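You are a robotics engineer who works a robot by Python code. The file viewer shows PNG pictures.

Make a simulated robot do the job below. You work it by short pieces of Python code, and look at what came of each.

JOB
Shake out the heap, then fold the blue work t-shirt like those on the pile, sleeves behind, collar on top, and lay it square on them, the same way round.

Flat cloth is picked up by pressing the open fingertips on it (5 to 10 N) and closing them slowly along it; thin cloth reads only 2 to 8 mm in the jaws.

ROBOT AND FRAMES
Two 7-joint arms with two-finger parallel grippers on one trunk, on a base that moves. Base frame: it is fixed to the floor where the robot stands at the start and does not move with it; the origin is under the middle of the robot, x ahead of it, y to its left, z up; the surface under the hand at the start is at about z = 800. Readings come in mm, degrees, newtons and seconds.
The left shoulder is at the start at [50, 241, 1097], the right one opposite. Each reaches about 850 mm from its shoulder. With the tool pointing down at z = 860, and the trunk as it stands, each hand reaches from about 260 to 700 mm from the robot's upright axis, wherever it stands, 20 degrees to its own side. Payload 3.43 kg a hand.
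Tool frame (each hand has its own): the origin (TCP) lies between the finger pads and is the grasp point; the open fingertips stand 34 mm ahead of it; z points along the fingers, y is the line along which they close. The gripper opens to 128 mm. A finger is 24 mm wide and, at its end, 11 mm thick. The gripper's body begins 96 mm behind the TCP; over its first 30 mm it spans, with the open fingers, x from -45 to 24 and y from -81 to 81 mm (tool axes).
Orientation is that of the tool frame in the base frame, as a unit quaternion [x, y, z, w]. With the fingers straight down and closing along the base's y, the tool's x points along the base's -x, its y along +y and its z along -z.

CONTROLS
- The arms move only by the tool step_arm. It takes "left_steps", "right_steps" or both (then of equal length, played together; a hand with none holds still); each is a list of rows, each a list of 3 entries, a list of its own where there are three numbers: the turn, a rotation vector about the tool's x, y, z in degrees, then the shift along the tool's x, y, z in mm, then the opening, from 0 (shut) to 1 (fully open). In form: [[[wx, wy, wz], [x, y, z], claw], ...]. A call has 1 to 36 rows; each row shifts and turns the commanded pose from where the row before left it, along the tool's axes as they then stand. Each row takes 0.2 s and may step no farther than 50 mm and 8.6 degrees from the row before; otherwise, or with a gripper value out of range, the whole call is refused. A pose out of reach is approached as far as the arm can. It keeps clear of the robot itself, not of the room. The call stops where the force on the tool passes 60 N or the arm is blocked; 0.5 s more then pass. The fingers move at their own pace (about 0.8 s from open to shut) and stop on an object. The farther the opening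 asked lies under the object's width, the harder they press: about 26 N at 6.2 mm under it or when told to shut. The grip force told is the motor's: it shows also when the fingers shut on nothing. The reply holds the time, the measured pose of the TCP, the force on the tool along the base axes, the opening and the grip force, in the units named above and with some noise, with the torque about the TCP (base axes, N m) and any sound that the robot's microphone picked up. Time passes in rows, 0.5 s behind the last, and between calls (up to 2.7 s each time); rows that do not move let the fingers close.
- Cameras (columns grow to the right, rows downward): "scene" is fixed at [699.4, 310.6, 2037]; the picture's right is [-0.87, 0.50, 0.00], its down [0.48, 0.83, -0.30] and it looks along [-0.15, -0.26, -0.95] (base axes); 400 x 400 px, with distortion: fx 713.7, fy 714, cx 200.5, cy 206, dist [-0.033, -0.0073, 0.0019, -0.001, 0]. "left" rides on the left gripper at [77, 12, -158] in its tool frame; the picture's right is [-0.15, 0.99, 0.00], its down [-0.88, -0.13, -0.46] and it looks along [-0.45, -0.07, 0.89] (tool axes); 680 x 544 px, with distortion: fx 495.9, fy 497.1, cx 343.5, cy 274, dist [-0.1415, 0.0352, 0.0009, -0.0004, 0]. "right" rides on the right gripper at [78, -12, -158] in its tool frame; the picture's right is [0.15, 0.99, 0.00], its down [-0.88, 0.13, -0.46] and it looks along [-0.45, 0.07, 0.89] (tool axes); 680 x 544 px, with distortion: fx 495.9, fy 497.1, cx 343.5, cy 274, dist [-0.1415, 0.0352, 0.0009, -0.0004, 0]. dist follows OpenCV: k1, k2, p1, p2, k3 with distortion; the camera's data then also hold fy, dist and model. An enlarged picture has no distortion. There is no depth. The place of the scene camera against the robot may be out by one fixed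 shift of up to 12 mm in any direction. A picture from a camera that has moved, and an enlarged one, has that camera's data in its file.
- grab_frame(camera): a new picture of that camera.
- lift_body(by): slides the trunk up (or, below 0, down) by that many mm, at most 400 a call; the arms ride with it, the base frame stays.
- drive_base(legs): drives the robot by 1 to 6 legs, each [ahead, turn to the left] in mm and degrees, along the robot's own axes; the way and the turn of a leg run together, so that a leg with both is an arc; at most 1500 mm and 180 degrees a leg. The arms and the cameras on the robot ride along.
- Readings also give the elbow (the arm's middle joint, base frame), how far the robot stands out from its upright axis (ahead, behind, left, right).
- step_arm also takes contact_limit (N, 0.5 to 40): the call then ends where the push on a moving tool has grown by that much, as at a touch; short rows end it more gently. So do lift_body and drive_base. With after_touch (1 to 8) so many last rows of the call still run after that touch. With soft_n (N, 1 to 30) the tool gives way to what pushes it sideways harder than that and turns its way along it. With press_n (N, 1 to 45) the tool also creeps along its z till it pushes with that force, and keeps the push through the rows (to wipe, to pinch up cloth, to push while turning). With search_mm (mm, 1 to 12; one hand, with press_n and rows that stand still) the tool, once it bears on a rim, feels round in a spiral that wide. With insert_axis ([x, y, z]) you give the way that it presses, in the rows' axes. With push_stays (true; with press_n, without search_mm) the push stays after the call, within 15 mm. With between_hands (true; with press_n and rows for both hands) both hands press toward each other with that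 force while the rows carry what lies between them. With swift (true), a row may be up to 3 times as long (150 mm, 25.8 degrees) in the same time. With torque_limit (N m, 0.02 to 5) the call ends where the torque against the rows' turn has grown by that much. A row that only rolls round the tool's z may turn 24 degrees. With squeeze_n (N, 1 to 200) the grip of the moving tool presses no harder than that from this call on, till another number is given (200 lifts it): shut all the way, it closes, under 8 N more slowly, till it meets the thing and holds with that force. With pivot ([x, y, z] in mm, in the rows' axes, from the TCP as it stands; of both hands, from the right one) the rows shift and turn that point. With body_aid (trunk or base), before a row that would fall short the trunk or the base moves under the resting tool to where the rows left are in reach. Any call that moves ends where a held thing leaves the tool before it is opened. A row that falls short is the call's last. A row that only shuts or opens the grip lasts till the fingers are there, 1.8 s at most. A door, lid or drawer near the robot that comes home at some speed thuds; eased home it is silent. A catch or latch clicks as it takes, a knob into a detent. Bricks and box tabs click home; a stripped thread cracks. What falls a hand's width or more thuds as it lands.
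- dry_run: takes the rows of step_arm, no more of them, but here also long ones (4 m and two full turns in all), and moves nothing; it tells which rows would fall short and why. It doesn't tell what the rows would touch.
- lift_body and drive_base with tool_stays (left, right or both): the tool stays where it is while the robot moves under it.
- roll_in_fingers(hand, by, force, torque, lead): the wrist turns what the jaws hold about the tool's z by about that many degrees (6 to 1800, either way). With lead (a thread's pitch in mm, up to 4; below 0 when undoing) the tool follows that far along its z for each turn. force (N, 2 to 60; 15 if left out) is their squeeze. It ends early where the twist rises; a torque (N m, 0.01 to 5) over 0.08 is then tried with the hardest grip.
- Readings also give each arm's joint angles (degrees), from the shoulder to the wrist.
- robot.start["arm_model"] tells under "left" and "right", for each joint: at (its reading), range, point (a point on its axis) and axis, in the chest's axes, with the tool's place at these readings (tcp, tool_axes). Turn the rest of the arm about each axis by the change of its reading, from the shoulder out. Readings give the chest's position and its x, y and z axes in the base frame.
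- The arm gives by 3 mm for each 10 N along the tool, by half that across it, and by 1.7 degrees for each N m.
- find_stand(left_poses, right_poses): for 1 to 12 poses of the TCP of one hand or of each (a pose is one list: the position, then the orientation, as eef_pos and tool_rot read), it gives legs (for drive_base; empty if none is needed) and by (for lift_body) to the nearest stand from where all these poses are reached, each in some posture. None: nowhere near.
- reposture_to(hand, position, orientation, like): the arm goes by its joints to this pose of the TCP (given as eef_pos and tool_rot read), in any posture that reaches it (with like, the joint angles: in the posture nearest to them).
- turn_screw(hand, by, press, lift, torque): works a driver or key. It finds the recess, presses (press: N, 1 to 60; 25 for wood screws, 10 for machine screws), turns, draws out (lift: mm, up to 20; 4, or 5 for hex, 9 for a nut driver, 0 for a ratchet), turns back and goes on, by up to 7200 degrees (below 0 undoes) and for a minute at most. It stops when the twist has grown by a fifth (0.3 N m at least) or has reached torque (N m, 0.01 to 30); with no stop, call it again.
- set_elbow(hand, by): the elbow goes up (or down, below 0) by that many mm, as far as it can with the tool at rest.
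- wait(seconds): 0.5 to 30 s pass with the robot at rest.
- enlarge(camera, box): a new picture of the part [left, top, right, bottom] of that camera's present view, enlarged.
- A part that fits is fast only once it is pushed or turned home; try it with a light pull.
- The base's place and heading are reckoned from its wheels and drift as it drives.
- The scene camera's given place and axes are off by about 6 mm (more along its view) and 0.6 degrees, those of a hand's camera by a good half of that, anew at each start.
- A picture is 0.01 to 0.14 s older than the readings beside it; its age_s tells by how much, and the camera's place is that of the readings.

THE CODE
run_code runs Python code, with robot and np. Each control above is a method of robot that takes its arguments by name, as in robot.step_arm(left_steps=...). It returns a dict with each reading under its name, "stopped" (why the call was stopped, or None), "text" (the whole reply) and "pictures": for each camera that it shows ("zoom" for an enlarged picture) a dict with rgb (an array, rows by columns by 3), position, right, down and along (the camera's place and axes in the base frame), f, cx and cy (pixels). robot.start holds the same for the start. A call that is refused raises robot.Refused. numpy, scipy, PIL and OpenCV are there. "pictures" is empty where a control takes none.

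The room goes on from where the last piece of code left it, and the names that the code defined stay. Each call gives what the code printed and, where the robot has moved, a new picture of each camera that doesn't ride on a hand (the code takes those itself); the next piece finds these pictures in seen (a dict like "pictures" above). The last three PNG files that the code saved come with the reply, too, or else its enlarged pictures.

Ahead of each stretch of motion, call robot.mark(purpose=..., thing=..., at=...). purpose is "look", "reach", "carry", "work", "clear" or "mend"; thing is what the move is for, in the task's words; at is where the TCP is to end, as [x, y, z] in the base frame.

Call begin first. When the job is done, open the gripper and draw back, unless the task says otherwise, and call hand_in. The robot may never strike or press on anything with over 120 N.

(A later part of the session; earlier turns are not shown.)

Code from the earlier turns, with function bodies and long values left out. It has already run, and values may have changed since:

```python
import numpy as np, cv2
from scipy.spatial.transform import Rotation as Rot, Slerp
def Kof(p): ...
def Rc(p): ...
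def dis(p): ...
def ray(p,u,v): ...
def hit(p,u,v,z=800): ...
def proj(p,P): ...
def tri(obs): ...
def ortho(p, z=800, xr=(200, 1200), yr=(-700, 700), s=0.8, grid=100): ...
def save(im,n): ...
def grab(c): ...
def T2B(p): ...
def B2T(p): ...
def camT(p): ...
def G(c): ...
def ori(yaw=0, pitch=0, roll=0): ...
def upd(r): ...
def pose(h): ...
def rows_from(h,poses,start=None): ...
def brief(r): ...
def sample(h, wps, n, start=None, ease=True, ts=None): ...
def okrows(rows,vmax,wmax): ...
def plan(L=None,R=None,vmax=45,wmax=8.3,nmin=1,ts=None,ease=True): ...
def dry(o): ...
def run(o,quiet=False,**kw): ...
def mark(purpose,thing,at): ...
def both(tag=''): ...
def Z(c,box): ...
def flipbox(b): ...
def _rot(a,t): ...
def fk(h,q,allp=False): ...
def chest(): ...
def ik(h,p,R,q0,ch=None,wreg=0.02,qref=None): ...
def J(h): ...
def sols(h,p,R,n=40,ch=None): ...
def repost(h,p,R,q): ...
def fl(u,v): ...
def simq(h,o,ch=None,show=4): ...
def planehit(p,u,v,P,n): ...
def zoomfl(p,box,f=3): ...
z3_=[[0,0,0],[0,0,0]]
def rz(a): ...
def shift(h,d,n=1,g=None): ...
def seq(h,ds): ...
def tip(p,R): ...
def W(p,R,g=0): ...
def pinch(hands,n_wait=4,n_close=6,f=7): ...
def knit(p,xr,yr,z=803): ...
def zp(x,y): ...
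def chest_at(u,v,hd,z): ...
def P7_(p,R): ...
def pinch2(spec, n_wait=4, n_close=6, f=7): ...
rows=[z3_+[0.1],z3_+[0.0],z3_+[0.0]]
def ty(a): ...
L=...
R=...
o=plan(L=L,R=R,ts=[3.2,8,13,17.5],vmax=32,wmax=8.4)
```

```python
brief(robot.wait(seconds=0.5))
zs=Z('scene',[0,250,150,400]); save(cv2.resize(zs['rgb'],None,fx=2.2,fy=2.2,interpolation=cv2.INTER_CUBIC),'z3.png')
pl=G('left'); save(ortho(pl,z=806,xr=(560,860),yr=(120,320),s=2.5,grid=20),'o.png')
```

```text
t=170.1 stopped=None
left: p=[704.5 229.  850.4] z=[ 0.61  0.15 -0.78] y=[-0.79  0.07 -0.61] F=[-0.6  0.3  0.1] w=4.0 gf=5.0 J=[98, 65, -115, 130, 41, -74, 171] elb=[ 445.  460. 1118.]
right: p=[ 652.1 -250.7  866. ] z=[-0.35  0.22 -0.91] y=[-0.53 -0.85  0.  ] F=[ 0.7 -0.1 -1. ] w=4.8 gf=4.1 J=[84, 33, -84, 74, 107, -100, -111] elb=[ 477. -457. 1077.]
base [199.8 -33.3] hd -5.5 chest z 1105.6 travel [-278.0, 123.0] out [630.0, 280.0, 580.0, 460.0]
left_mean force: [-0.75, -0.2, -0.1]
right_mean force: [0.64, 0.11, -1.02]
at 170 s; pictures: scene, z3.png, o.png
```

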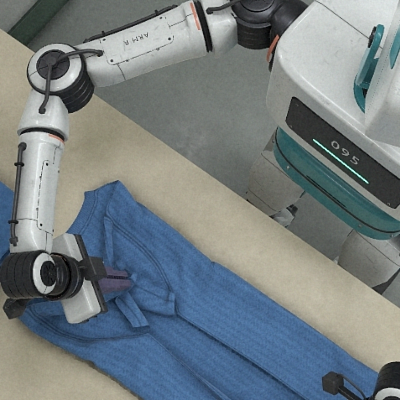

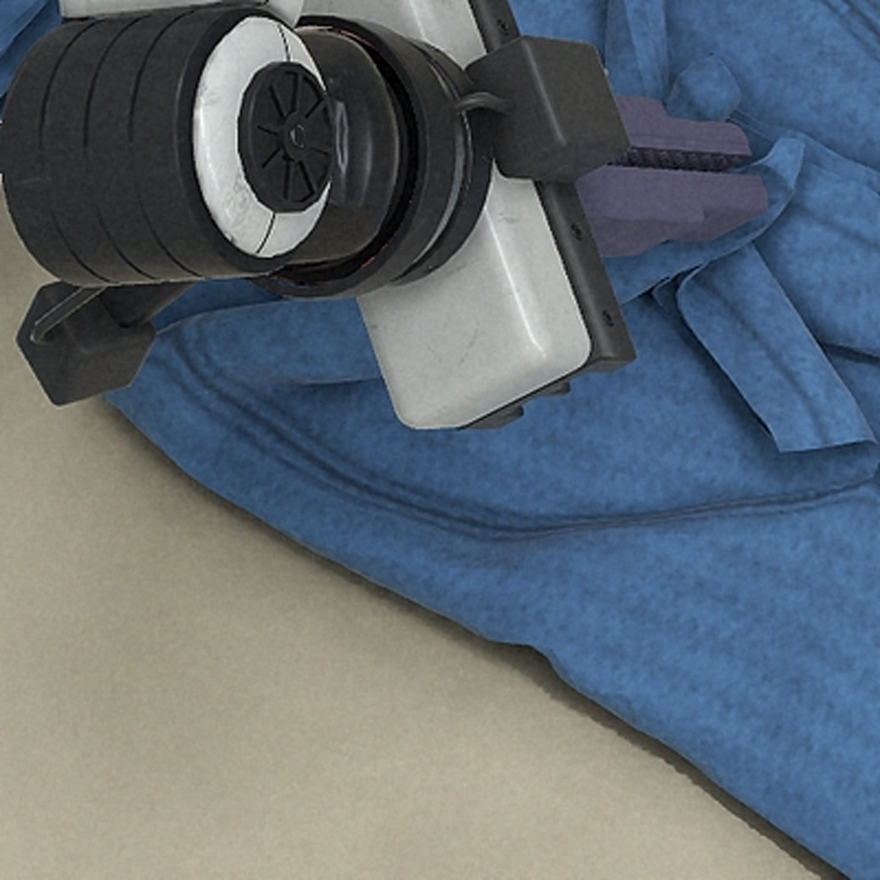

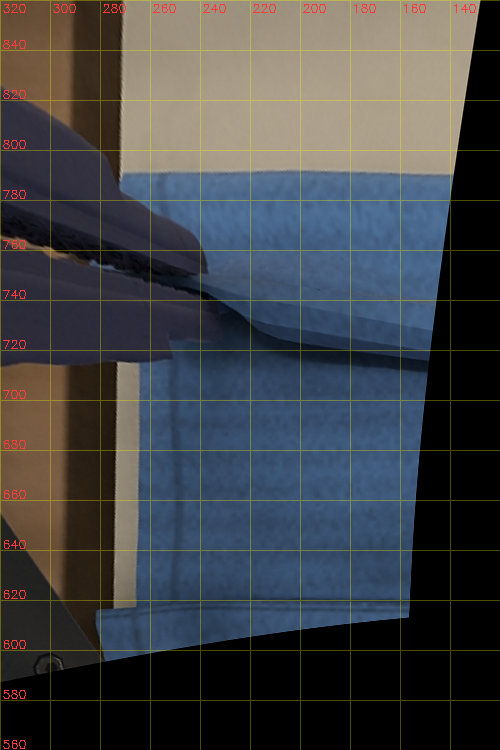

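```python
R=[W([608,-226,836],ori(146,22))]
o=plan(R=R,vmax=14)
if dry(o):
    mark('work','fold the far side of the blue t-shirt behind',R[-1][0]); run(o)
    S=G('scene'); save(ortho(S,z=808,xr=(450,900),yr=(-500,200),s=1.5,grid=50),'o.png')
```

```text
dry 4 : every row is in reach
t=171.4 stopped=None
left: p=[704.6 228.9 850.4] z=[ 0.61  0.15 -0.78] y=[-0.79  0.07 -0.61] F=[-1.3  0.5 -0.4] w=4.0 gf=5.3 J=[96, 65, -113, 130, 40, -74, 170] elb=[ 445.  461. 1115.]
right: p=[ 618.  -233.3  867.5] z=[-0.32  0.21 -0.93] y=[-0.56 -0.83  0.01] F=[ 0.4 -3.2 -1.9] w=4.8 gf=3.1 J=[84, 38, -84, 88, 106, -96, -100] elb=[ 463. -476. 1080.]
base [199.8 -33.3] hd -5.5 chest z 1107.0 travel [-278.0, 123.0] out [590.0, 280.0, 580.0, 480.0]
right joints allow a turn about the tool's z of: [280.0, -70.0]
at 171 s; pictures: scene, o.png
```

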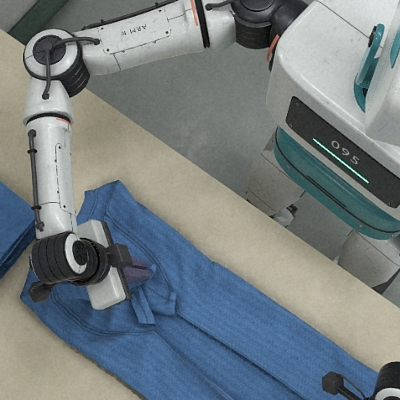

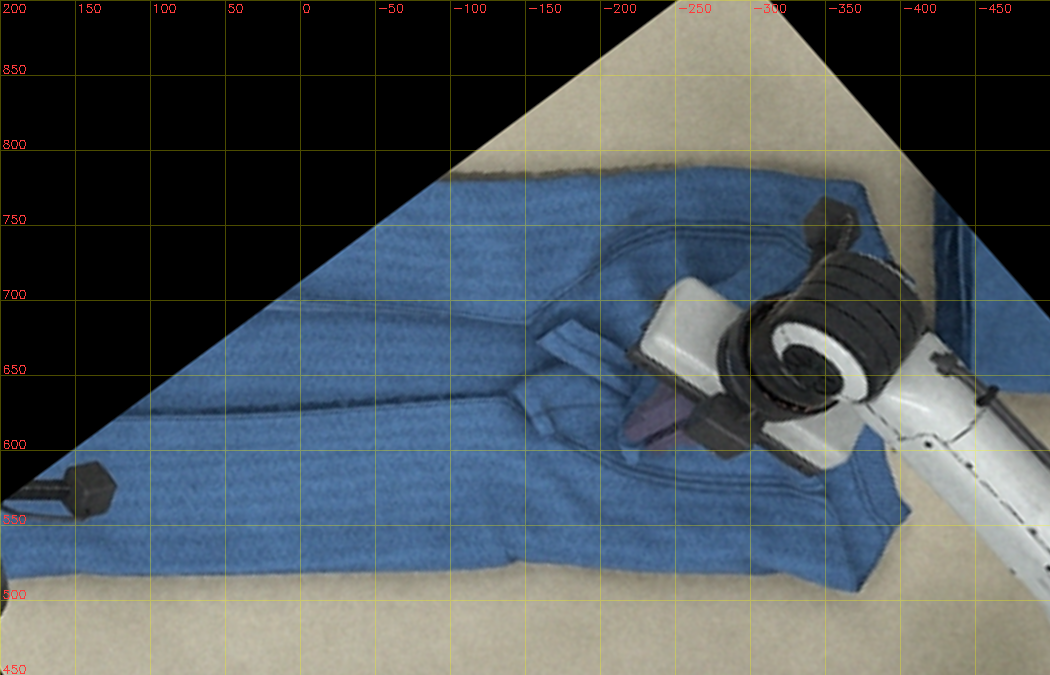

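```python
def tx(a): return Rot.from_euler('x',a,degrees=True)  # tips the fingers towards +v
def segd(a,b,c,d):
    t=np.linspace(0,1,12); P=a+np.outer(t,b-a); Q=c+np.outer(t,d-c); return np.linalg.norm(P[:,None]-Q[None],axis=2).min()
def caps(h,q,ch):
    c,A=ch; P,RR,pts,_=fk(h,q,True); pts=pts@A.T+c; P=A@P+c; RR=A@RR
    f=lambda *x: P+RR@np.array(x,float)
    return [(pts[1],pts[3],58),(pts[3],pts[5],50),(pts[5],f(0,0,-140),50),(f(-10,-55,-125),f(-10,55,-125),38),(f(0,0,-96),f(0,0,30),16),(f(80,0,-165),f(80,0,-180),25)]
def clear(ql,qr,ch):
    Lc,Rc_=caps('left',ql,ch),caps('right',qr,ch)
    d=min(segd(a,b,c,e)-r1-r2 for a,b,r1 in Lc for c,e,r2 in Rc_)
    c0,A=ch; body=[(c0+A@np.array([60,-80,z]),c0+A@np.array([60,80,z]),95) for z in (-280,-150,-30,30)]+[(c0+A@np.array([60,0,200]),c0+A@np.array([60,0,330]),110)]
    db=min(segd(a,b,c,e)-r1-r2 for a,b,r1 in Lc[1:]+Rc_[1:] for c,e,r2 in body)
    return round(d),round(db)
def test(Ls,Rs,chs,ql=None,qr=None):
    ql=np.array([100,50,-100,110,70,-70,70.]) if ql is None else ql; qr=np.array([90,20,-90,60,80,-70,-110.]) if qr is None else qr
    for l,r_,ch in zip(Ls,Rs,chs):
        ql,e1,el1=ik('left',l[0],l[1],ql,ch=ch); qr,e2,el2=ik('right',r_[0],r_[1],qr,ch=ch)
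        print(' ',l[0].round(),ql.round(),round(e1),'|',qr.round(),round(e2),'clear',clear(ql,qr,ch))
un,uf=533,763
XL=[W([un,235,809],ty(25)*ori(0)),W([un,100,940],tx(-5)*ty(20)*ori(0)),W([un,-60,990],tx(-15)*ty(10)*ori(0)),W([un,-220,920],tx(-25)*ori(0)),W([un,-335,830],tx(-25)*ori(0))]
XR=[W([uf,235,809],ty(33)*ori(180)),W([uf,100,940],tx(15)*ty(20)*ori(180)),W([uf,-60,990],tx(20)*ty(8)*ori(180)),W([uf,-220,920],tx(20)*ori(180)),W([uf,-335,830],tx(20)*ori(180))]
for hds,z in [((22,)*5,1107),((22,22,0,0,0),1107),((25,25,0,0,0),1200),((25,25,8,8,8),1200)]:
    print(hds,z); test(XL,XR,[chest_at(180,-37,hd,z) for hd in hds])
```

```text
(22, 22, 22, 22, 22) 1107
  [519. 235. 840.] [  94.   47. -106.  132.   59.  -69.   71.] 0 | [  88.  -10. -103.   53.   63.  -78.  -88.] 0 clear (71, 117)
  [521. 103. 972.] [107.  24. -88. 123.  89. -80.  80.] 0 | [ 98.  29. -87.  92.  79. -80. -91.] 0 clear (115, 64)
  [ 527.  -51. 1022.] [108.  -0. -80. 100. 102. -80.  82.] 0 | [  99.   56.  -78.   97.   99.  -87. -114.] 0 clear (140, 50)
  [ 533. -206.  951.] [103. -21. -90.  78. 109. -63.  75.] 7 | [  92.   76.  -80.   92.  106.  -89. -141.] 0 clear (89, 67)
  [ 533. -321.  861.] [ 76. -21. -90.  83.  79. -58.  81.] 99 | [  83.   86.  -87.   84.  109.  -80. -163.] 0 clear (99, 53)
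(22, 22, 0, 0, 0) 1107
  [519. 235. 840.] [  94.   47. -106.  132.   59.  -69.   71.] 0 | [  88.  -10. -103.   53.   63.  -78.  -88.] 0 clear (71, 117)
  [521. 103. 972.] [107.  24. -88. 123.  89. -80.  80.] 0 | [ 98.  29. -87.  92.  79. -80. -91.] 0 clear (115, 64)
  [ 527.  -51. 1022.] [111.  23. -82. 118. 103. -81.  99.] 0 | [  97.   19.  -76.   69.   97.  -87. -127.] 0 clear (127, 58)
  [ 533. -206.  951.] [ 98.   2. -87.  97.  96. -67.  96.] 0 | [  90.   35.  -76.   66.  101.  -92. -148.] 0 clear (113, 91)
  [ 533. -321.  861.] [ 89. -20. -95.  70.  90. -60.  91.] 0 | [  81.   44.  -77.   59.  100.  -88. -166.] 0 clear (79, 131)
(25, 25, 0, 0, 0) 1200
  [519. 235. 840.] [  81.   40. -111.  123.   44.  -62.   72.] 0 | [  78.   -9. -107.   49.   56.  -71.  -84.] 0 clear (71, 124)
  [521. 103. 972.] [ 93.  20. -95. 123.  72. -77.  82.] 0 | [ 91.  35. -94.  98.  70. -72. -86.] 0 clear (115, 74)
  [ 527.  -51. 1022.] [ 96.  23. -86. 124.  85. -80. 104.] 0 | [  89.   22.  -81.   75.   93.  -78. -126.] 0 clear (134, 53)
  [ 533. -206.  951.] [ 83.   2. -90.  97.  81. -66.  96.] 0 | [  82.   36.  -80.   67.   99.  -82. -151.] 0 clear (124, 96)
  [ 533. -321.  861.] [ 73. -21. -97.  65.  77. -58.  88.] 0 | [  66.   41.  -66.   55.   90.  -83. -170.] 3 clear (83, 122)
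(25, 25, 8, 8, 8) 1200
  [519. 235. 840.] [  81.   40. -111.  123.   44.  -62.   72.] 0 | [  78.   -9. -107.   49.   56.  -71.  -84.] 0 clear (71, 124)
  [521. 103. 972.] [ 93.  20. -95. 123.  72. -77.  82.] 0 | [ 91.  35. -94.  98.  70. -72. -86.] 0 clear (115, 74)
  [ 527.  -51. 1022.] [ 95.  14. -85. 117.  86. -79.  97.] 0 | [  90.   36.  -82.   86.   93.  -76. -121.] 0 clear (140, 55)
  [ 533. -206.  951.] [ 82.  -7. -89.  90.  83. -66.  89.] 0 | [  82.   51.  -82.   78.  101.  -80. -147.] 0 clear (135, 87)
  [ 533. -321.  861.] [ 64. -21. -90.  70.  67. -62.  82.] 35 | [  71.   57.  -82.   66.  104.  -74. -168.] 0 clear (140, 98)
at 171 s; pictures: none, as the robot has not moved
```

```python
pl_,Rl_=pose('left'); pr_,Rr_=pose('right')
zl_=Rl_.apply([0,0,1]); zr_=Rr_.apply([0,0,1])
mark('clear','far side of the blue t-shirt',pr_+np.array([0,0,80]))
run({'left_steps':[z3_+[0.2],z3_+[0.2]],'right_steps':[z3_+[0.3],z3_+[0.3]]},quiet=True)
L=[(pl_-zl_*40+np.array([-6,0,0]),Rl_,0.22),W([672,226,905],ty(26)*ori(45,4),0.38)]
R=[(pr_+np.array([0,0,42]),Rr_,0.32),W([640,-190,925],ty(5)*ori(150,8),0.38)]
o=plan(L=L,R=R,ts=[2,6],vmax=36,wmax=8.4)
if dry(o):
    run(o)
    mark('reach','hem corners of the folded blue t-shirt',[763,235,880])
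    brief(robot.drive_base(legs=[[-22,27.5]],tool_stays='left'))
    P8=both()
    S=G('scene'); save(ortho(S,z=808,xr=(450,900),yr=(-500,250),s=1.4,grid=50),'o.png')
```

```text
dry 10 : every row is in reach
t=175.0 stopped=None
left: p=[655.9 224.9 934.8] z=[ 0.48  0.04 -0.88] y=[-0.64  0.71 -0.31] F=[-1.5  0.   0.4] w=49.0 gf=0.1 J=[111, 73, -106, 135, 70, -81, 114] elb=[ 404.  481. 1143.]
right: p=[ 642.3 -191.9  958.6] z=[-0.04  0.07 -1.  ] y=[-0.5  -0.87 -0.04] F=[-0.9 -0.1 -1.4] w=48.8 gf=0.2 J=[96, 32, -82, 95, 100, -98, -91] elb=[ 483. -450. 1139.]
base [199.8 -33.4] hd -5.5 chest z 1108.9 travel [-278.0, 123.0] out [560.0, 280.0, 600.0, 450.0]
left joints allow a turn about the tool's z of: [290.0, -60.0]
right joints allow a turn about the tool's z of: [290.0, -80.0]
t=179.7 stopped=None
left: p=[654.8 227.  935.1] z=[ 0.48  0.05 -0.88] y=[-0.64  0.71 -0.31] F=[-0.4 -2.1  1.6] w=49.0 gf=0.0 J=[105, 29, -102, 103, 76, -68, 103] elb=[ 336.  431. 1176.]
right: p=[642.4  29.8 959.1] z=[-0.06  0.05 -1.  ] y=[-0.04 -1.   -0.04] F=[ 0.4  0.5 -0.2] w=48.8 gf=0.0 J=[96, 32, -82, 96, 100, -98, -90] elb=[ 622. -273. 1136.]
base [179.5 -35.8] hd 22.2 chest z 1106.9 travel [-278.0, 123.0] out [580.0, 280.0, 430.0, 450.0]
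at 180 s; pictures: scene, left.png, right.png, o.png
```

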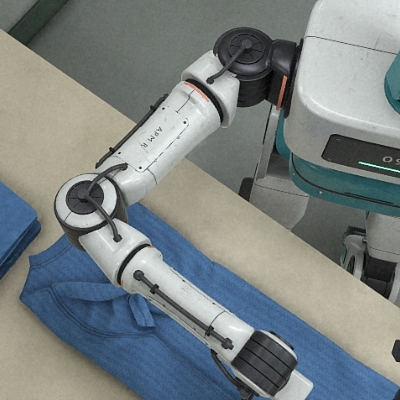

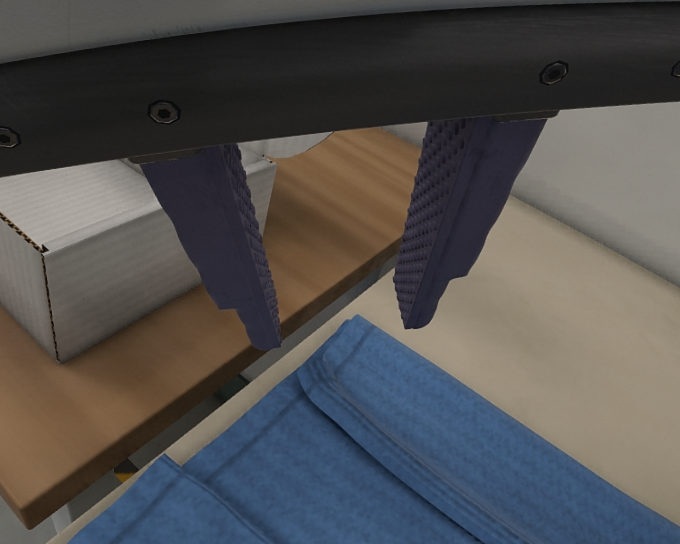

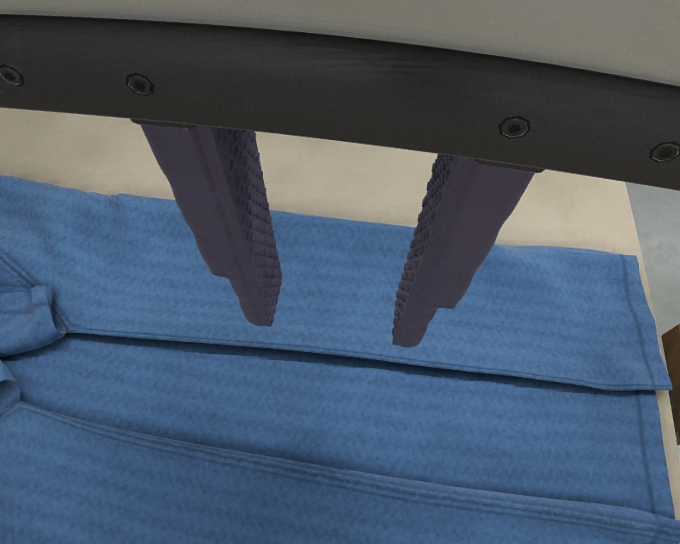

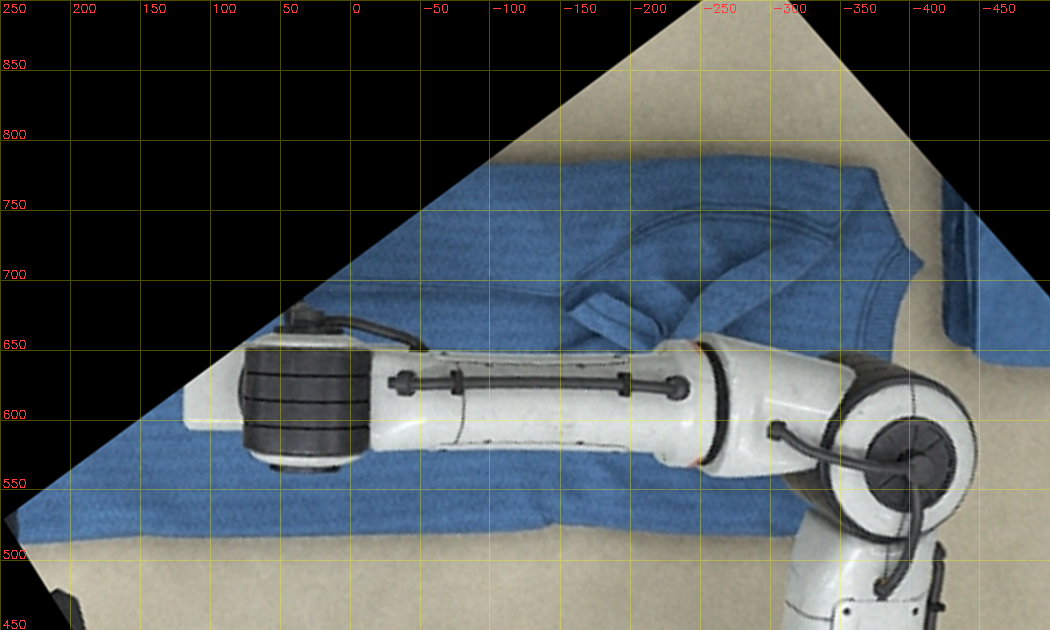

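```python
brief(robot.wait(seconds=0.5))
pl=G('left'); pr=G('right')
print('carton corner',hit(pl,*fl(61,362),801.7),'(was 623,378)')
zl=Z('left',flipbox([240,290,480,482])); save(zl['rgb'][::-1,::-1].copy(),'z1.png')
a=ortho(pl,z=807,xr=(480,830),yr=(100,320),s=2.4,grid=20); b=ortho(pr,z=807,xr=(480,830),yr=(100,320),s=2.4,grid=20)
save(np.hstack([a,b]),'o.png')
```

```text
t=180.2 stopped=None
left: p=[654.7 227.1 934.9] z=[ 0.48  0.05 -0.88] y=[-0.64  0.71 -0.31] F=[-0.3 -2.   1.7] w=49.0 gf=0.1 J=[105, 29, -102, 103, 76, -68, 103] elb=[ 336.  431. 1176.]
right: p=[642.3  30.  959.1] z=[-0.06  0.04 -1.  ] y=[-0.04 -1.   -0.04] F=[ 0.4  0.5 -0.3] w=48.8 gf=0.0 J=[96, 32, -82, 96, 100, -98, -90] elb=[ 622. -273. 1136.]
base [179.5 -35.8] hd 22.2 chest z 1106.9 travel [-278.0, 123.0] out [580.0, 280.0, 430.0, 450.0]
left_mean force: [0.45, -1.93, 1.56]
right_mean force: [0.2, 0.58, -0.3]
carton corner [618.33 358.09 801.7 ] (was 623,378)
at 180 s; pictures: scene, z1.png, o.png
```

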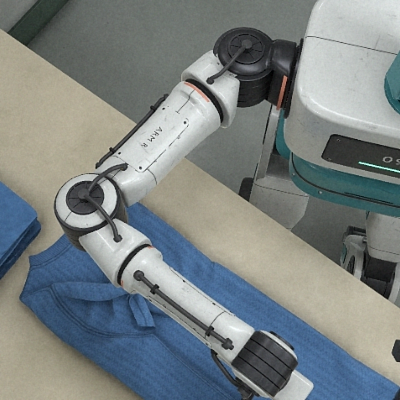

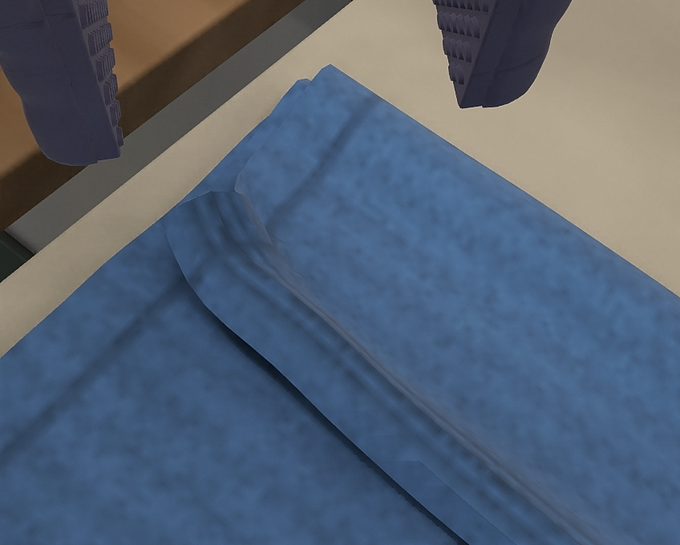

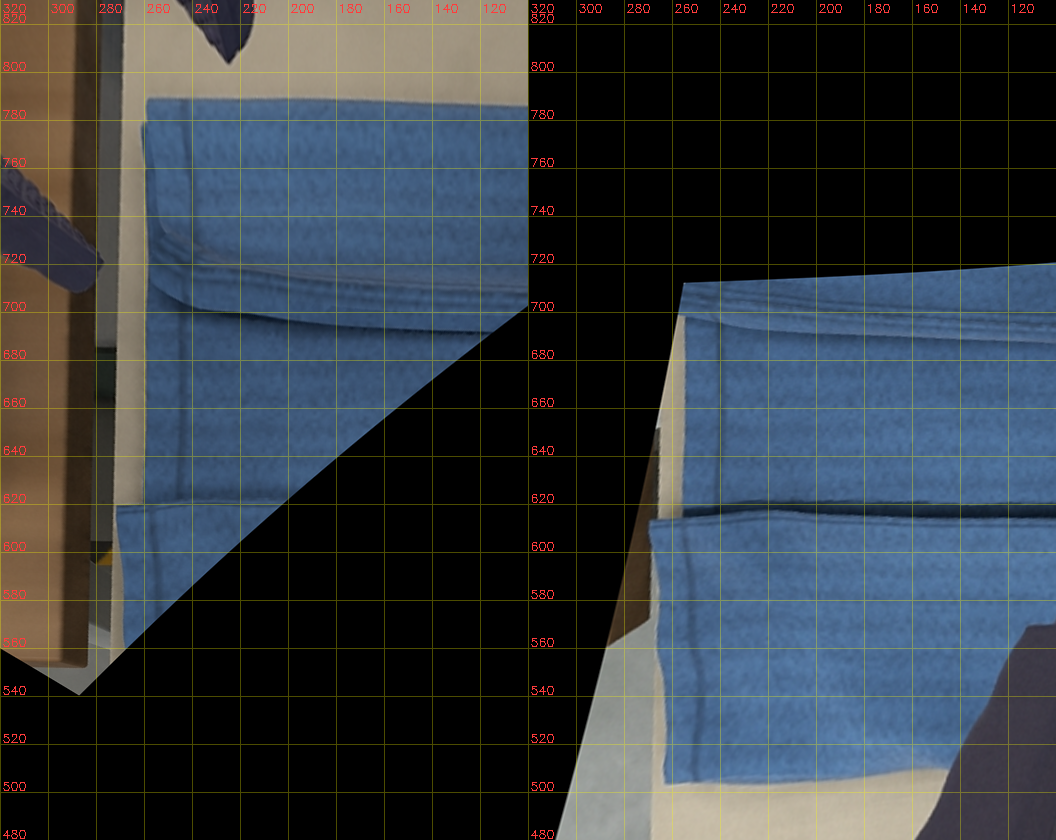

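```python
Rl1=ty(25)*ori(0); Rr1=ty(33)*ori(178)
L=[W([545,229,880],ty(25)*ori(8),0.39),W([528,229,836],Rl1,0.39)]
R=[W([740,150,895],ty(24)*ori(177),0.39),W([768,225,838],Rr1,0.39)]
o=plan(L=L,R=R,ts=[2,3],vmax=36,wmax=8.4)
simq('left',o); simq('right',o)
if dry(o):
    mark('reach','hem corners of the folded blue t-shirt',R[-1][0]); run(o)
    P8=both()
    a=ortho(P8['left'],z=807,xr=(470,650),yr=(140,320),s=3,grid=20); b=ortho(P8['right'],z=807,xr=(660,840),yr=(140,320),s=3,grid=20)
    save(np.hstack([a,b]),'o.png')
```

```text
left 3 [559. 229. 924.] [ 109.   41. -105.  124.   76.  -69.   87.] 0.0 [ 282.  468. 1181.]
left 7 [515. 229. 880.] [ 106.   44. -110.  132.   68.  -66.   73.] 0.0 [ 267.  480. 1166.]
left 8 [514. 229. 867.] [ 105.   44. -112.  132.   66.  -65.   73.] 0.0 [ 269.  480. 1160.]
right 3 [702. 104. 944.] [ 98.  18. -89.  84.  83. -93. -89.] 0.0 [ 619. -198. 1147.]
right 7 [745. 206. 884.] [ 93.  -3. -99.  62.  66. -83. -87.] 0.0 [ 586.  -90. 1118.]
right 8 [749. 225. 867.] [  91.   -8. -101.   55.   63.  -80.  -88.] 0.0 [ 573.  -69. 1106.]
dry 9 : every row is in reach
t=182.5 stopped=None
left: p=[513.5 229.4 866.7] z=[ 0.43 -0.   -0.9 ] y=[ 0.  1. -0.] F=[-1.2 -0.7  0.3] w=49.0 gf=0.0 J=[105, 44, -112, 132, 65, -65, 72] elb=[ 268.  481. 1159.]
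right: p=[750.1 224.7 866.9] z=[ 0.54 -0.   -0.84] y=[-0.03 -1.   -0.02] F=[0.9 1.4 0.2] w=48.8 gf=0.1 J=[90, -8, -100, 55, 63, -80, -88] elb=[ 573.  -69. 1105.]
base [179.4 -35.9] hd 22.2 chest z 1106.4 travel [-278.0, 123.0] out [670.0, 280.0, 510.0, 300.0]
left joints allow a turn about the tool's z of: [260.0, -110.0]
right joints allow a turn about the tool's z of: [280.0, -80.0]
at 182 s; pictures: scene, left.png, right.png, o.png
```

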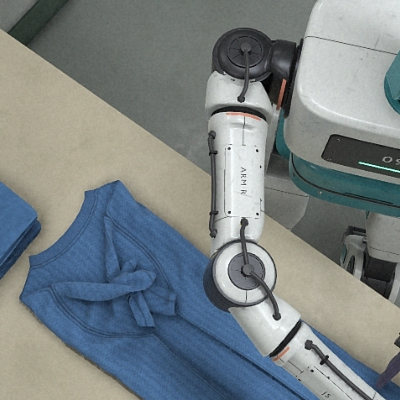

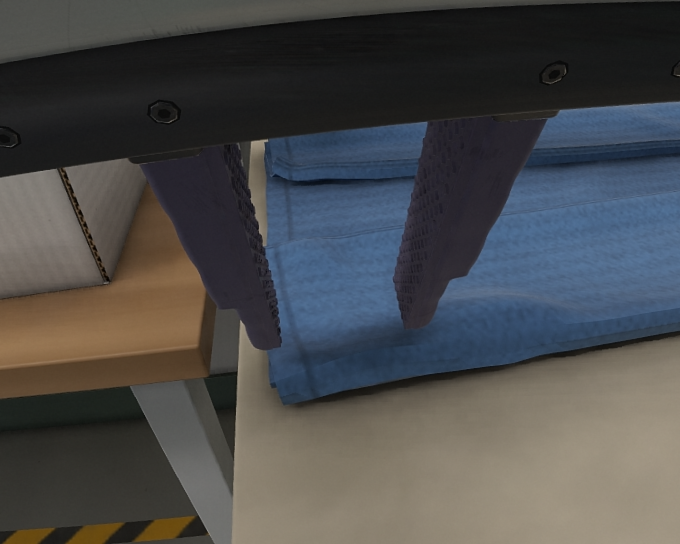

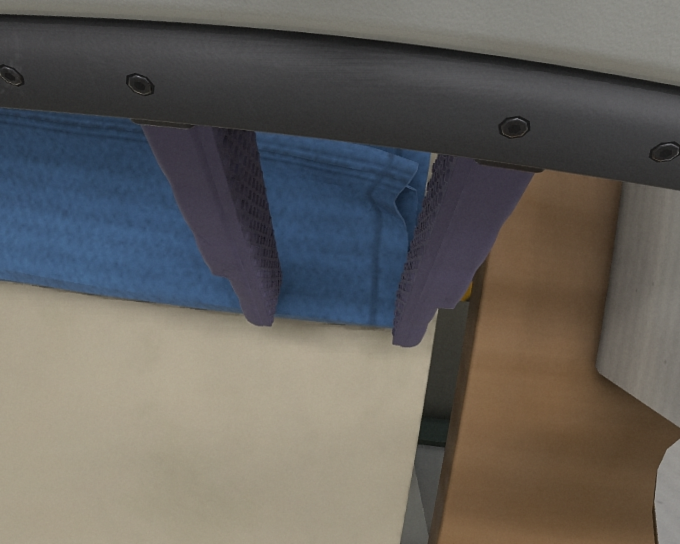

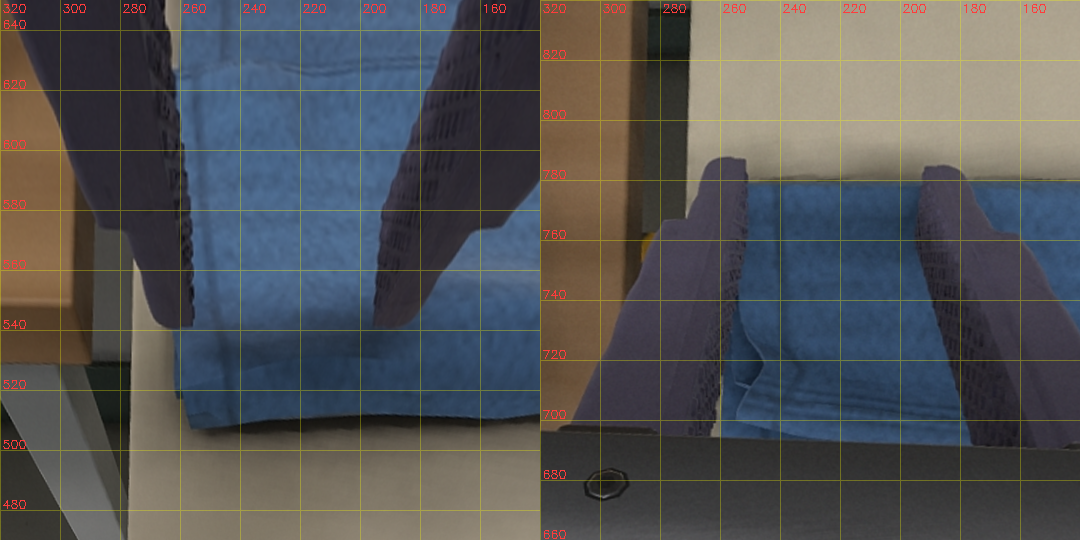

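```python
L=[W([533,226,815],Rl1,0.39)]; R=[W([764,222,817],Rr1,0.39)]
o=plan(L=L,R=R,vmax=16)
mark('reach','hem corners of the folded blue t-shirt',R[0][0])
if dry(o):
    run(o,quiet=True); r=pinch2({'left':[0,-12,0],'right':[0,-12,0]},f=8)
    P8=both()
```

```text
dry 2 : every row is in reach
t=186.4 stopped=None
left: p=[521.8 213.6 840.3] z=[ 0.43  0.   -0.91] y=[-0.  1.  0.] F=[-0.7  1.9  6.7] w=4.8 gf=25.8 J=[100, 40, -112, 130, 60, -65, 77] elb=[ 294.  470. 1143.]
right: p=[750.7 211.7 839.1] z=[ 0.55  0.   -0.84] y=[-0.03 -1.   -0.02] F=[-1.2  2.8  8.9] w=4.6 gf=26.1 J=[88, -5, -102, 59, 60, -79, -85] elb=[ 580.  -81. 1090.]
base [179.5 -35.8] hd 22.2 chest z 1106.4 travel [-278.0, 123.0] out [660.0, 280.0, 490.0, 300.0]
left joints allow a turn about the tool's z of: [270.0, -140.0]
right joints allow a turn about the tool's z of: [280.0, -90.0]
at 187 s; pictures: scene, left.png, right.png
```

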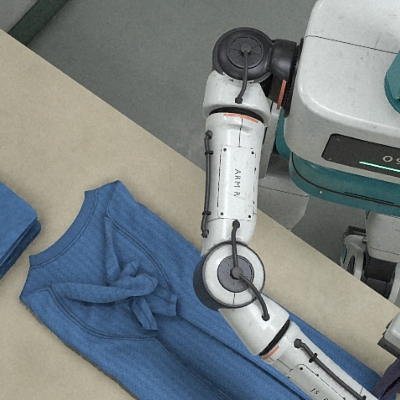

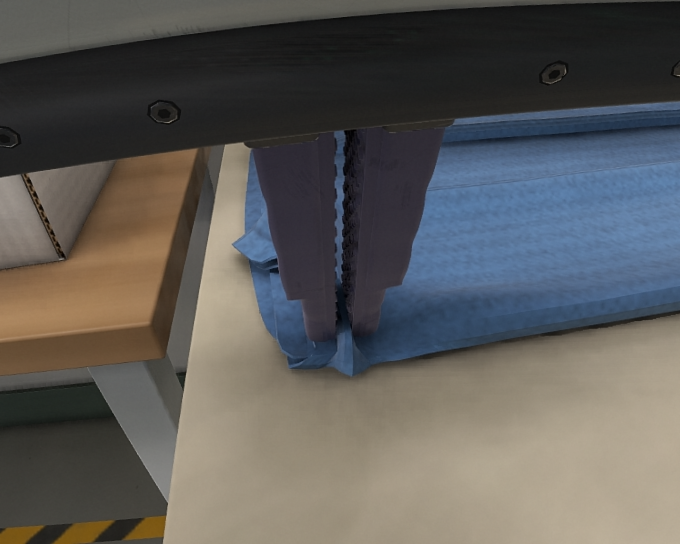

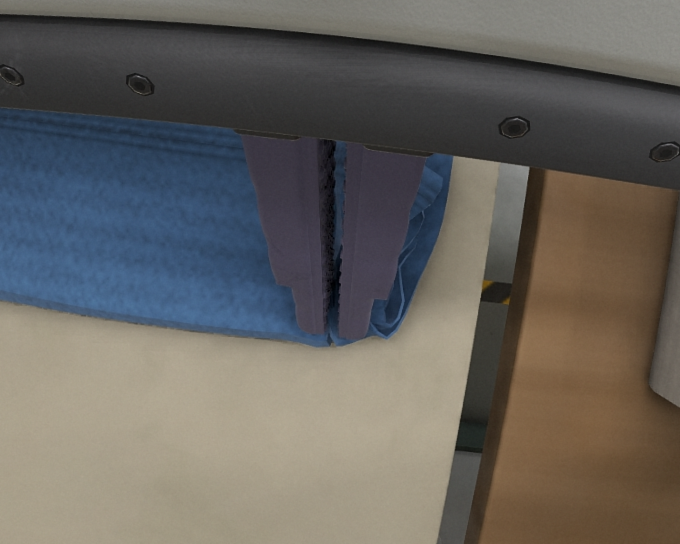

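```python
un,uf=537,766
def pair(v,z,tl,tr): return W([un,v,z],tl),W([uf,v,z],tr)
A1=[pair(130,890,ty(22)*ori(0),tx(8)*ty(27)*ori(178)),pair(40,975,tx(-10)*ty(14)*ori(0),tx(14)*ty(22)*ori(175)),pair(-40,1045,tx(-22)*ty(8)*ori(0),tx(14)*ty(24)*ori(170))]
A2=[pair(-170,948,tx(-18)*ty(2)*ori(0),tx(8)*ty(14)*ori(162)),pair(-300,836,tx(-10)*ori(0),tx(6)*ty(10)*ori(158)),pair(-370,825,tx(-14)*ori(0),tx(0)*ty(10)*ori(158))]
for h2 in (-10,-16):
    Ls=[a for a,b in A1]+[A1[-1][0]]+[a for a,b in A2]; Rs=[b for a,b in A1]+[A1[-1][1]]+[b for a,b in A2]
    print(h2); test(Ls,Rs,[chest_at(179.5,-35.8,hd,1106) for hd in (22,22,22,h2,h2,h2,h2)],J('left'),J('right'))
o=plan(L=[a for a,b in A1],R=[b for a,b in A1],ts=[1,2.05,3],vmax=32); dry(o)
```

```text
-10
  [524. 130. 922.] [ 109.   24. -100.  127.   80.  -75.   83.] 0 | [ 95.  19. -93.  88.  68. -82. -83.] 0 clear (90, 67)
  [ 529.   46. 1007.] [111.  15. -86. 111. 101. -79.  78.] 0 | [101.  39. -84. 100.  80. -85. -89.] 0 clear (90, 70)
  [ 532.  -27. 1076.] [111.   7. -77.  97. 112. -79.  75.] 0 | [108.  50. -79. 104.  87. -92. -91.] 0 clear (74, 74)
  [ 532.  -27. 1076.] [115.  43. -76. 124. 112. -83.  99.] 0 | [ 106.    3.  -79.   67.   88.  -82. -111.] 0 clear (71, 72)
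  [ 536. -159.  980.] [106.  16. -88. 108. 101. -75. 103.] 0 | [  98.   16.  -83.   69.   90.  -85. -117.] 0 clear (58, 94)
  [ 537. -294.  869.] [ 96. -15. -97.  72.  97. -74.  96.] 0 | [  88.   28.  -87.   67.   88.  -79. -128.] 0 clear (34, 145)
  [ 537. -362.  858.] [ 87. -21. -90.  61.  86. -74.  93.] 16 | [  88.   31.  -89.   65.   85.  -80. -134.] 0 clear (30, 129)
-16
  [524. 130. 922.] [ 109.   24. -100.  127.   80.  -75.   83.] 0 | [ 95.  19. -93.  88.  68. -82. -83.] 0 clear (90, 67)
  [ 529.   46. 1007.] [111.  15. -86. 111. 101. -79.  78.] 0 | [101.  39. -84. 100.  80. -85. -89.] 0 clear (90, 70)
  [ 532.  -27. 1076.] [111.   7. -77.  97. 112. -79.  75.] 0 | [108.  50. -79. 104.  87. -92. -91.] 0 clear (74, 74)
  [ 532.  -27. 1076.] [116.  50. -75. 129. 114. -85. 103.] 0 | [ 106.   -6.  -78.   58.   88.  -81. -117.] 0 clear (66, 66)
  [ 536. -159.  980.] [106.  23. -87. 114. 100. -76. 108.] 0 | [  98.    5.  -83.   59.   90.  -85. -123.] 0 clear (49, 95)
  [ 537. -294.  869.] [ 95.  -7. -97.  79.  95. -74. 101.] 0 | [  88.   17.  -87.   57.   88.  -80. -134.] 0 clear (25, 154)
  [ 537. -362.  858.] [ 92. -17. -97.  62.  94. -70.  96.] 0 | [  88.   20.  -89.   54.   85.  -80. -139.] 0 clear (8, 140)
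dry 15 : every row is in reach
at 187 s; pictures: scene
```

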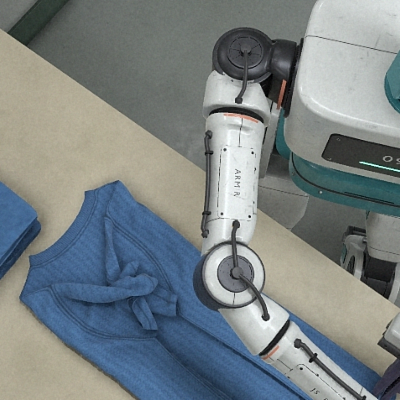

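```python
mark('work','fold the hem of the blue t-shirt up to the shoulders',A1[-1][1][0]); run(o)
P8=both()
```

```text
t=190.5 stopped=None
left: p=[ 534.5  -27.1 1074.5] z=[ 0.14 -0.36 -0.92] y=[-0.01  0.93 -0.37] F=[ 1.2  0.9 -1.8] w=4.8 gf=25.9 J=[112, 7, -78, 96, 113, -78, 73] elb=[ 392.  331. 1226.]
right: p=[ 753.6  -49.4 1070.4] z=[ 0.4   0.22 -0.89] y=[-0.16 -0.94 -0.3 ] F=[ 0.6  0.5 -0.1] w=4.2 gf=26.0 J=[107, 50, -79, 103, 86, -92, -92] elb=[ 588. -372. 1173.]
base [179.5 -35.8] hd 22.2 chest z 1107.3 travel [-278.0, 123.0] out [560.0, 280.0, 310.0, 530.0]
left joints allow a turn about the tool's z of: [250.0, -130.0]
right joints allow a turn about the tool's z of: [260.0, -80.0]
at 191 s; pictures: scene, left.png, right.png
```

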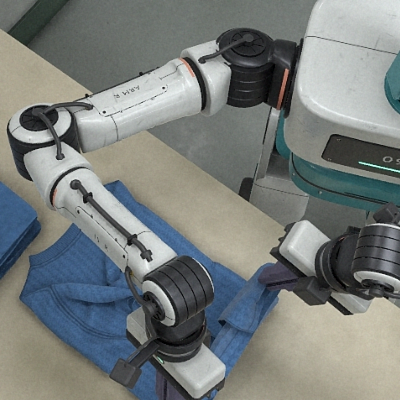

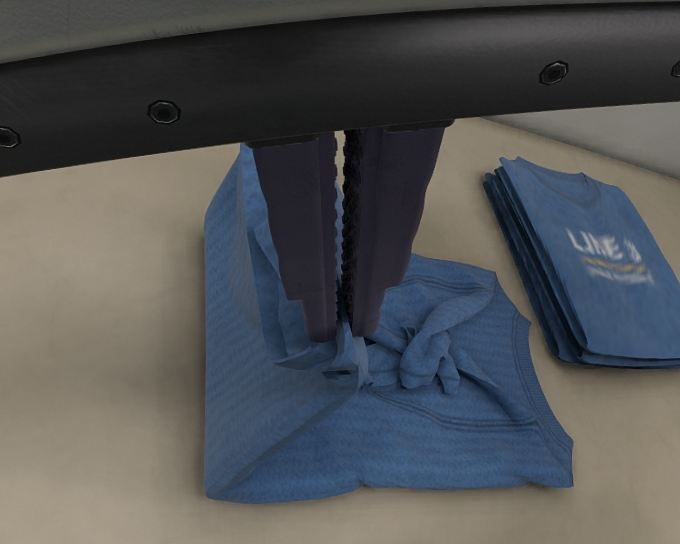

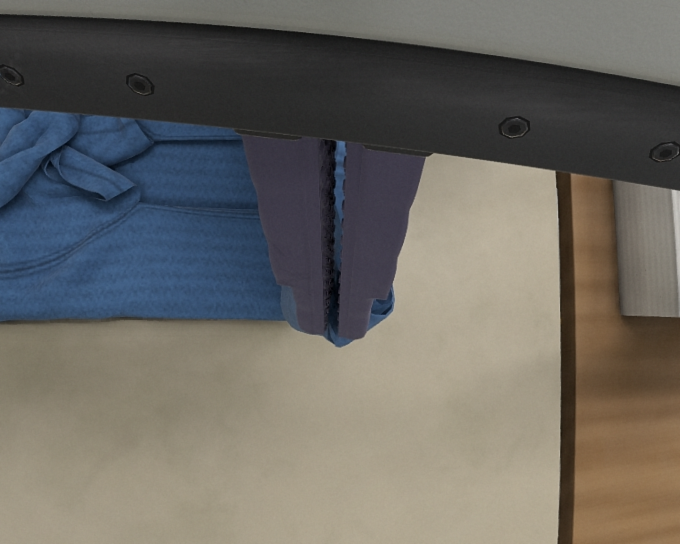

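```python
zl=Z('left',flipbox([370,250,560,402])); save(zl['rgb'][::-1,::-1].copy(),'z1.png')
zr=Z('right',flipbox([0,100,190,252])); save(zr['rgb'][::-1,::-1].copy(),'z2.png')
a=ortho(zl,z=815,xr=(570,770),yr=(-350,-130),s=3,grid=20); b=ortho(zr,z=815,xr=(570,770),yr=(-350,-130),s=3,grid=20)
save(np.hstack([a,b]),'o.png'); print(zl['position'],zr['position'])
```

```text
[ 435.78   37.27 1207.3 ] [ 761.32  -93.46 1241.9 ]
at 193 s; pictures: z1.png, z2.png, o.png
```

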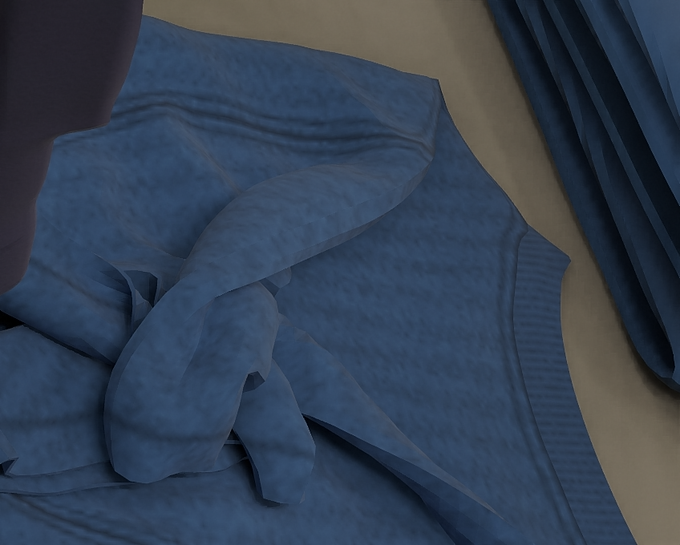

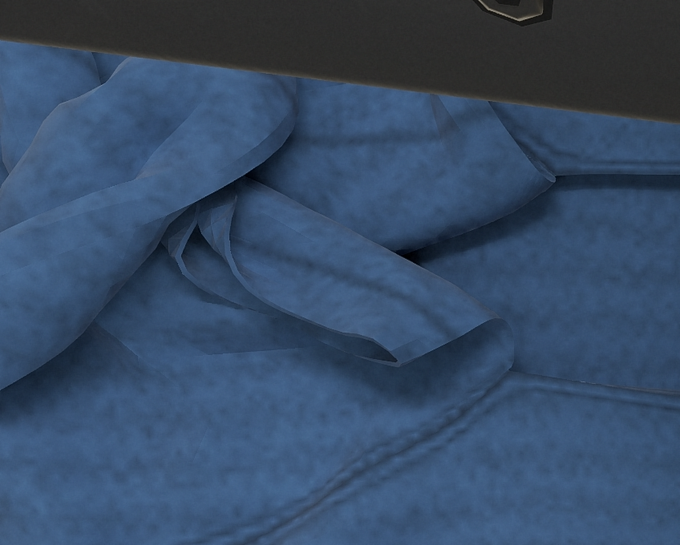

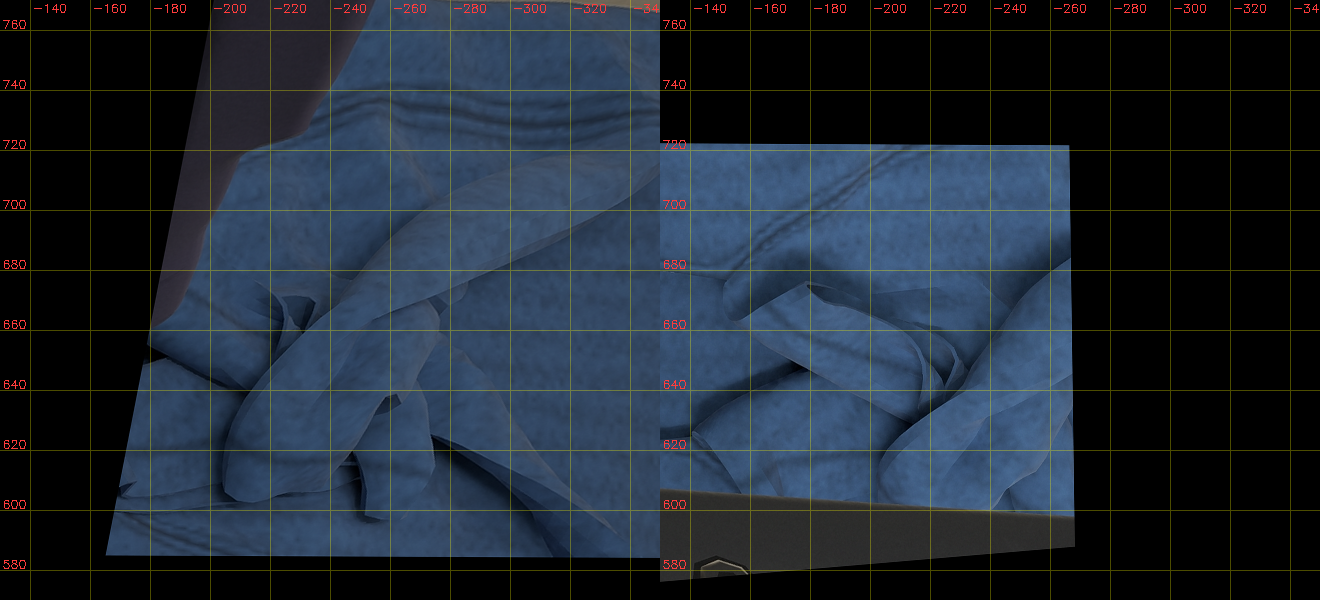

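```python
print(tri([(zl,*fl(207,301)),(zr,*fl(136,178))]))
print(tri([(zl,*fl(158,277)),(zr,*fl(203,232))]), tri([(zl,*fl(135,292)),(zr,*fl(178,262))]))
print(tri([(zl,*fl(275,300)),(zr,*fl(3,190))]))
zs=Z('scene',[40,230,160,350]); save(cv2.resize(zs['rgb'],None,fx=2.2,fy=2.2,interpolation=cv2.INTER_CUBIC),'z3.png')
```

```text
(array([ 641.79, -226.01,  849.51]), [np.float64(0.46545870413857693), np.float64(0.4654587041384741)])
(array([ 651.83, -214.66,  844.32]), [np.float64(0.3453769635009389), np.float64(0.3453769635009641)]) (array([ 656.25, -221.8 ,  826.57]), [np.float64(3.351213077223486), np.float64(3.3512130772234037)])
(array([ 645.31, -252.89,  846.  ]), [np.float64(1.2421385789333612), np.float64(1.2421385789333617)])
at 193 s; pictures: z3.png
```

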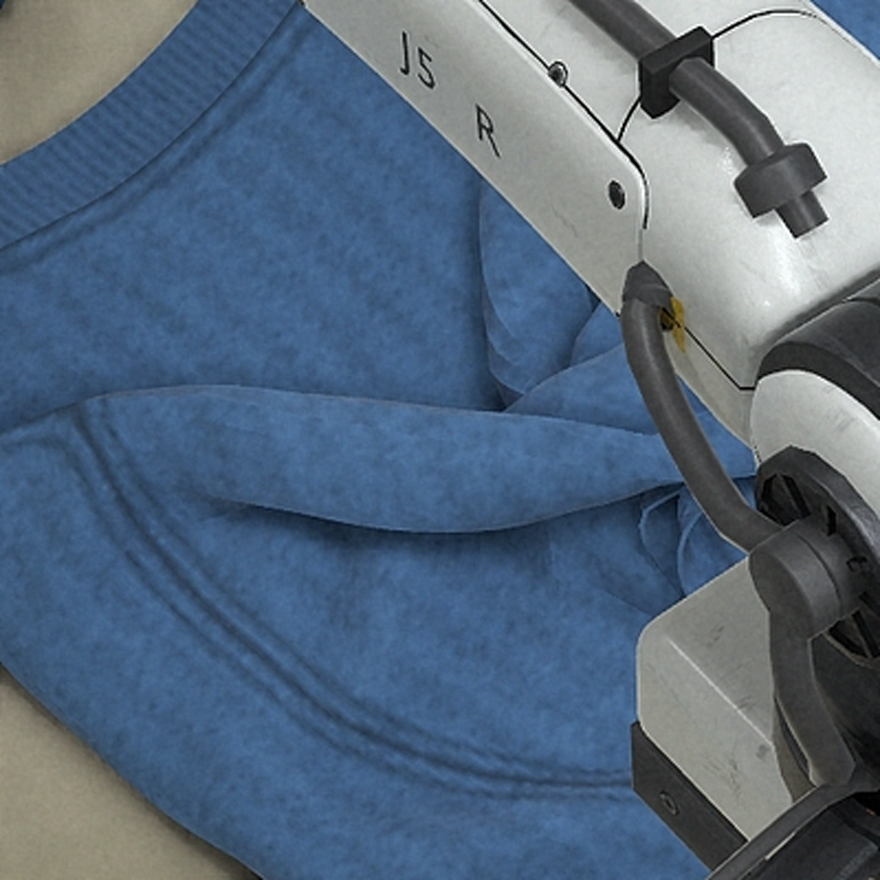

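```python
B1=[pair(42,975,tx(-10)*ty(14)*ori(0),tx(14)*ty(22)*ori(175)),pair(132,890,ty(22)*ori(0),tx(8)*ty(27)*ori(178)),pair(212,816,Rl1,Rr1)]
o=plan(L=[a for a,b in B1],R=[b for a,b in B1],ts=[1,2.1,3.2],vmax=32)
if dry(o):
    mark('mend','lay the hem back to straighten the twisted sleeve',B1[-1][1][0]); run(o)
    P8=both()
    S=G('scene'); save(ortho(S,z=808,xr=(450,900),yr=(-500,250),s=1.4,grid=50),'o.png')
```

```text
dry 15 : every row is in reach
t=196.7 stopped=None
left: p=[523.5 210.2 844.6] z=[ 0.42 -0.01 -0.91] y=[ 0.01  1.   -0.01] F=[ 0.5 -1.1  1.5] w=4.6 gf=26.4 J=[100, 40, -111, 130, 61, -65, 76] elb=[ 293.  470. 1142.]
right: p=[747.8 213.1 846. ] z=[ 0.55  0.   -0.84] y=[-0.03 -1.   -0.03] F=[-0.6 -0.5  0.6] w=4.2 gf=26.6 J=[88, -5, -101, 59, 61, -80, -85] elb=[ 580.  -81. 1095.]
base [179.4 -35.9] hd 22.2 chest z 1106.4 travel [-278.0, 123.0] out [650.0, 280.0, 490.0, 300.0]
left joints allow a turn about the tool's z of: [270.0, -140.0]
right joints allow a turn about the tool's z of: [280.0, -90.0]
at 197 s; pictures: scene, left.png, right.png, o.png
```

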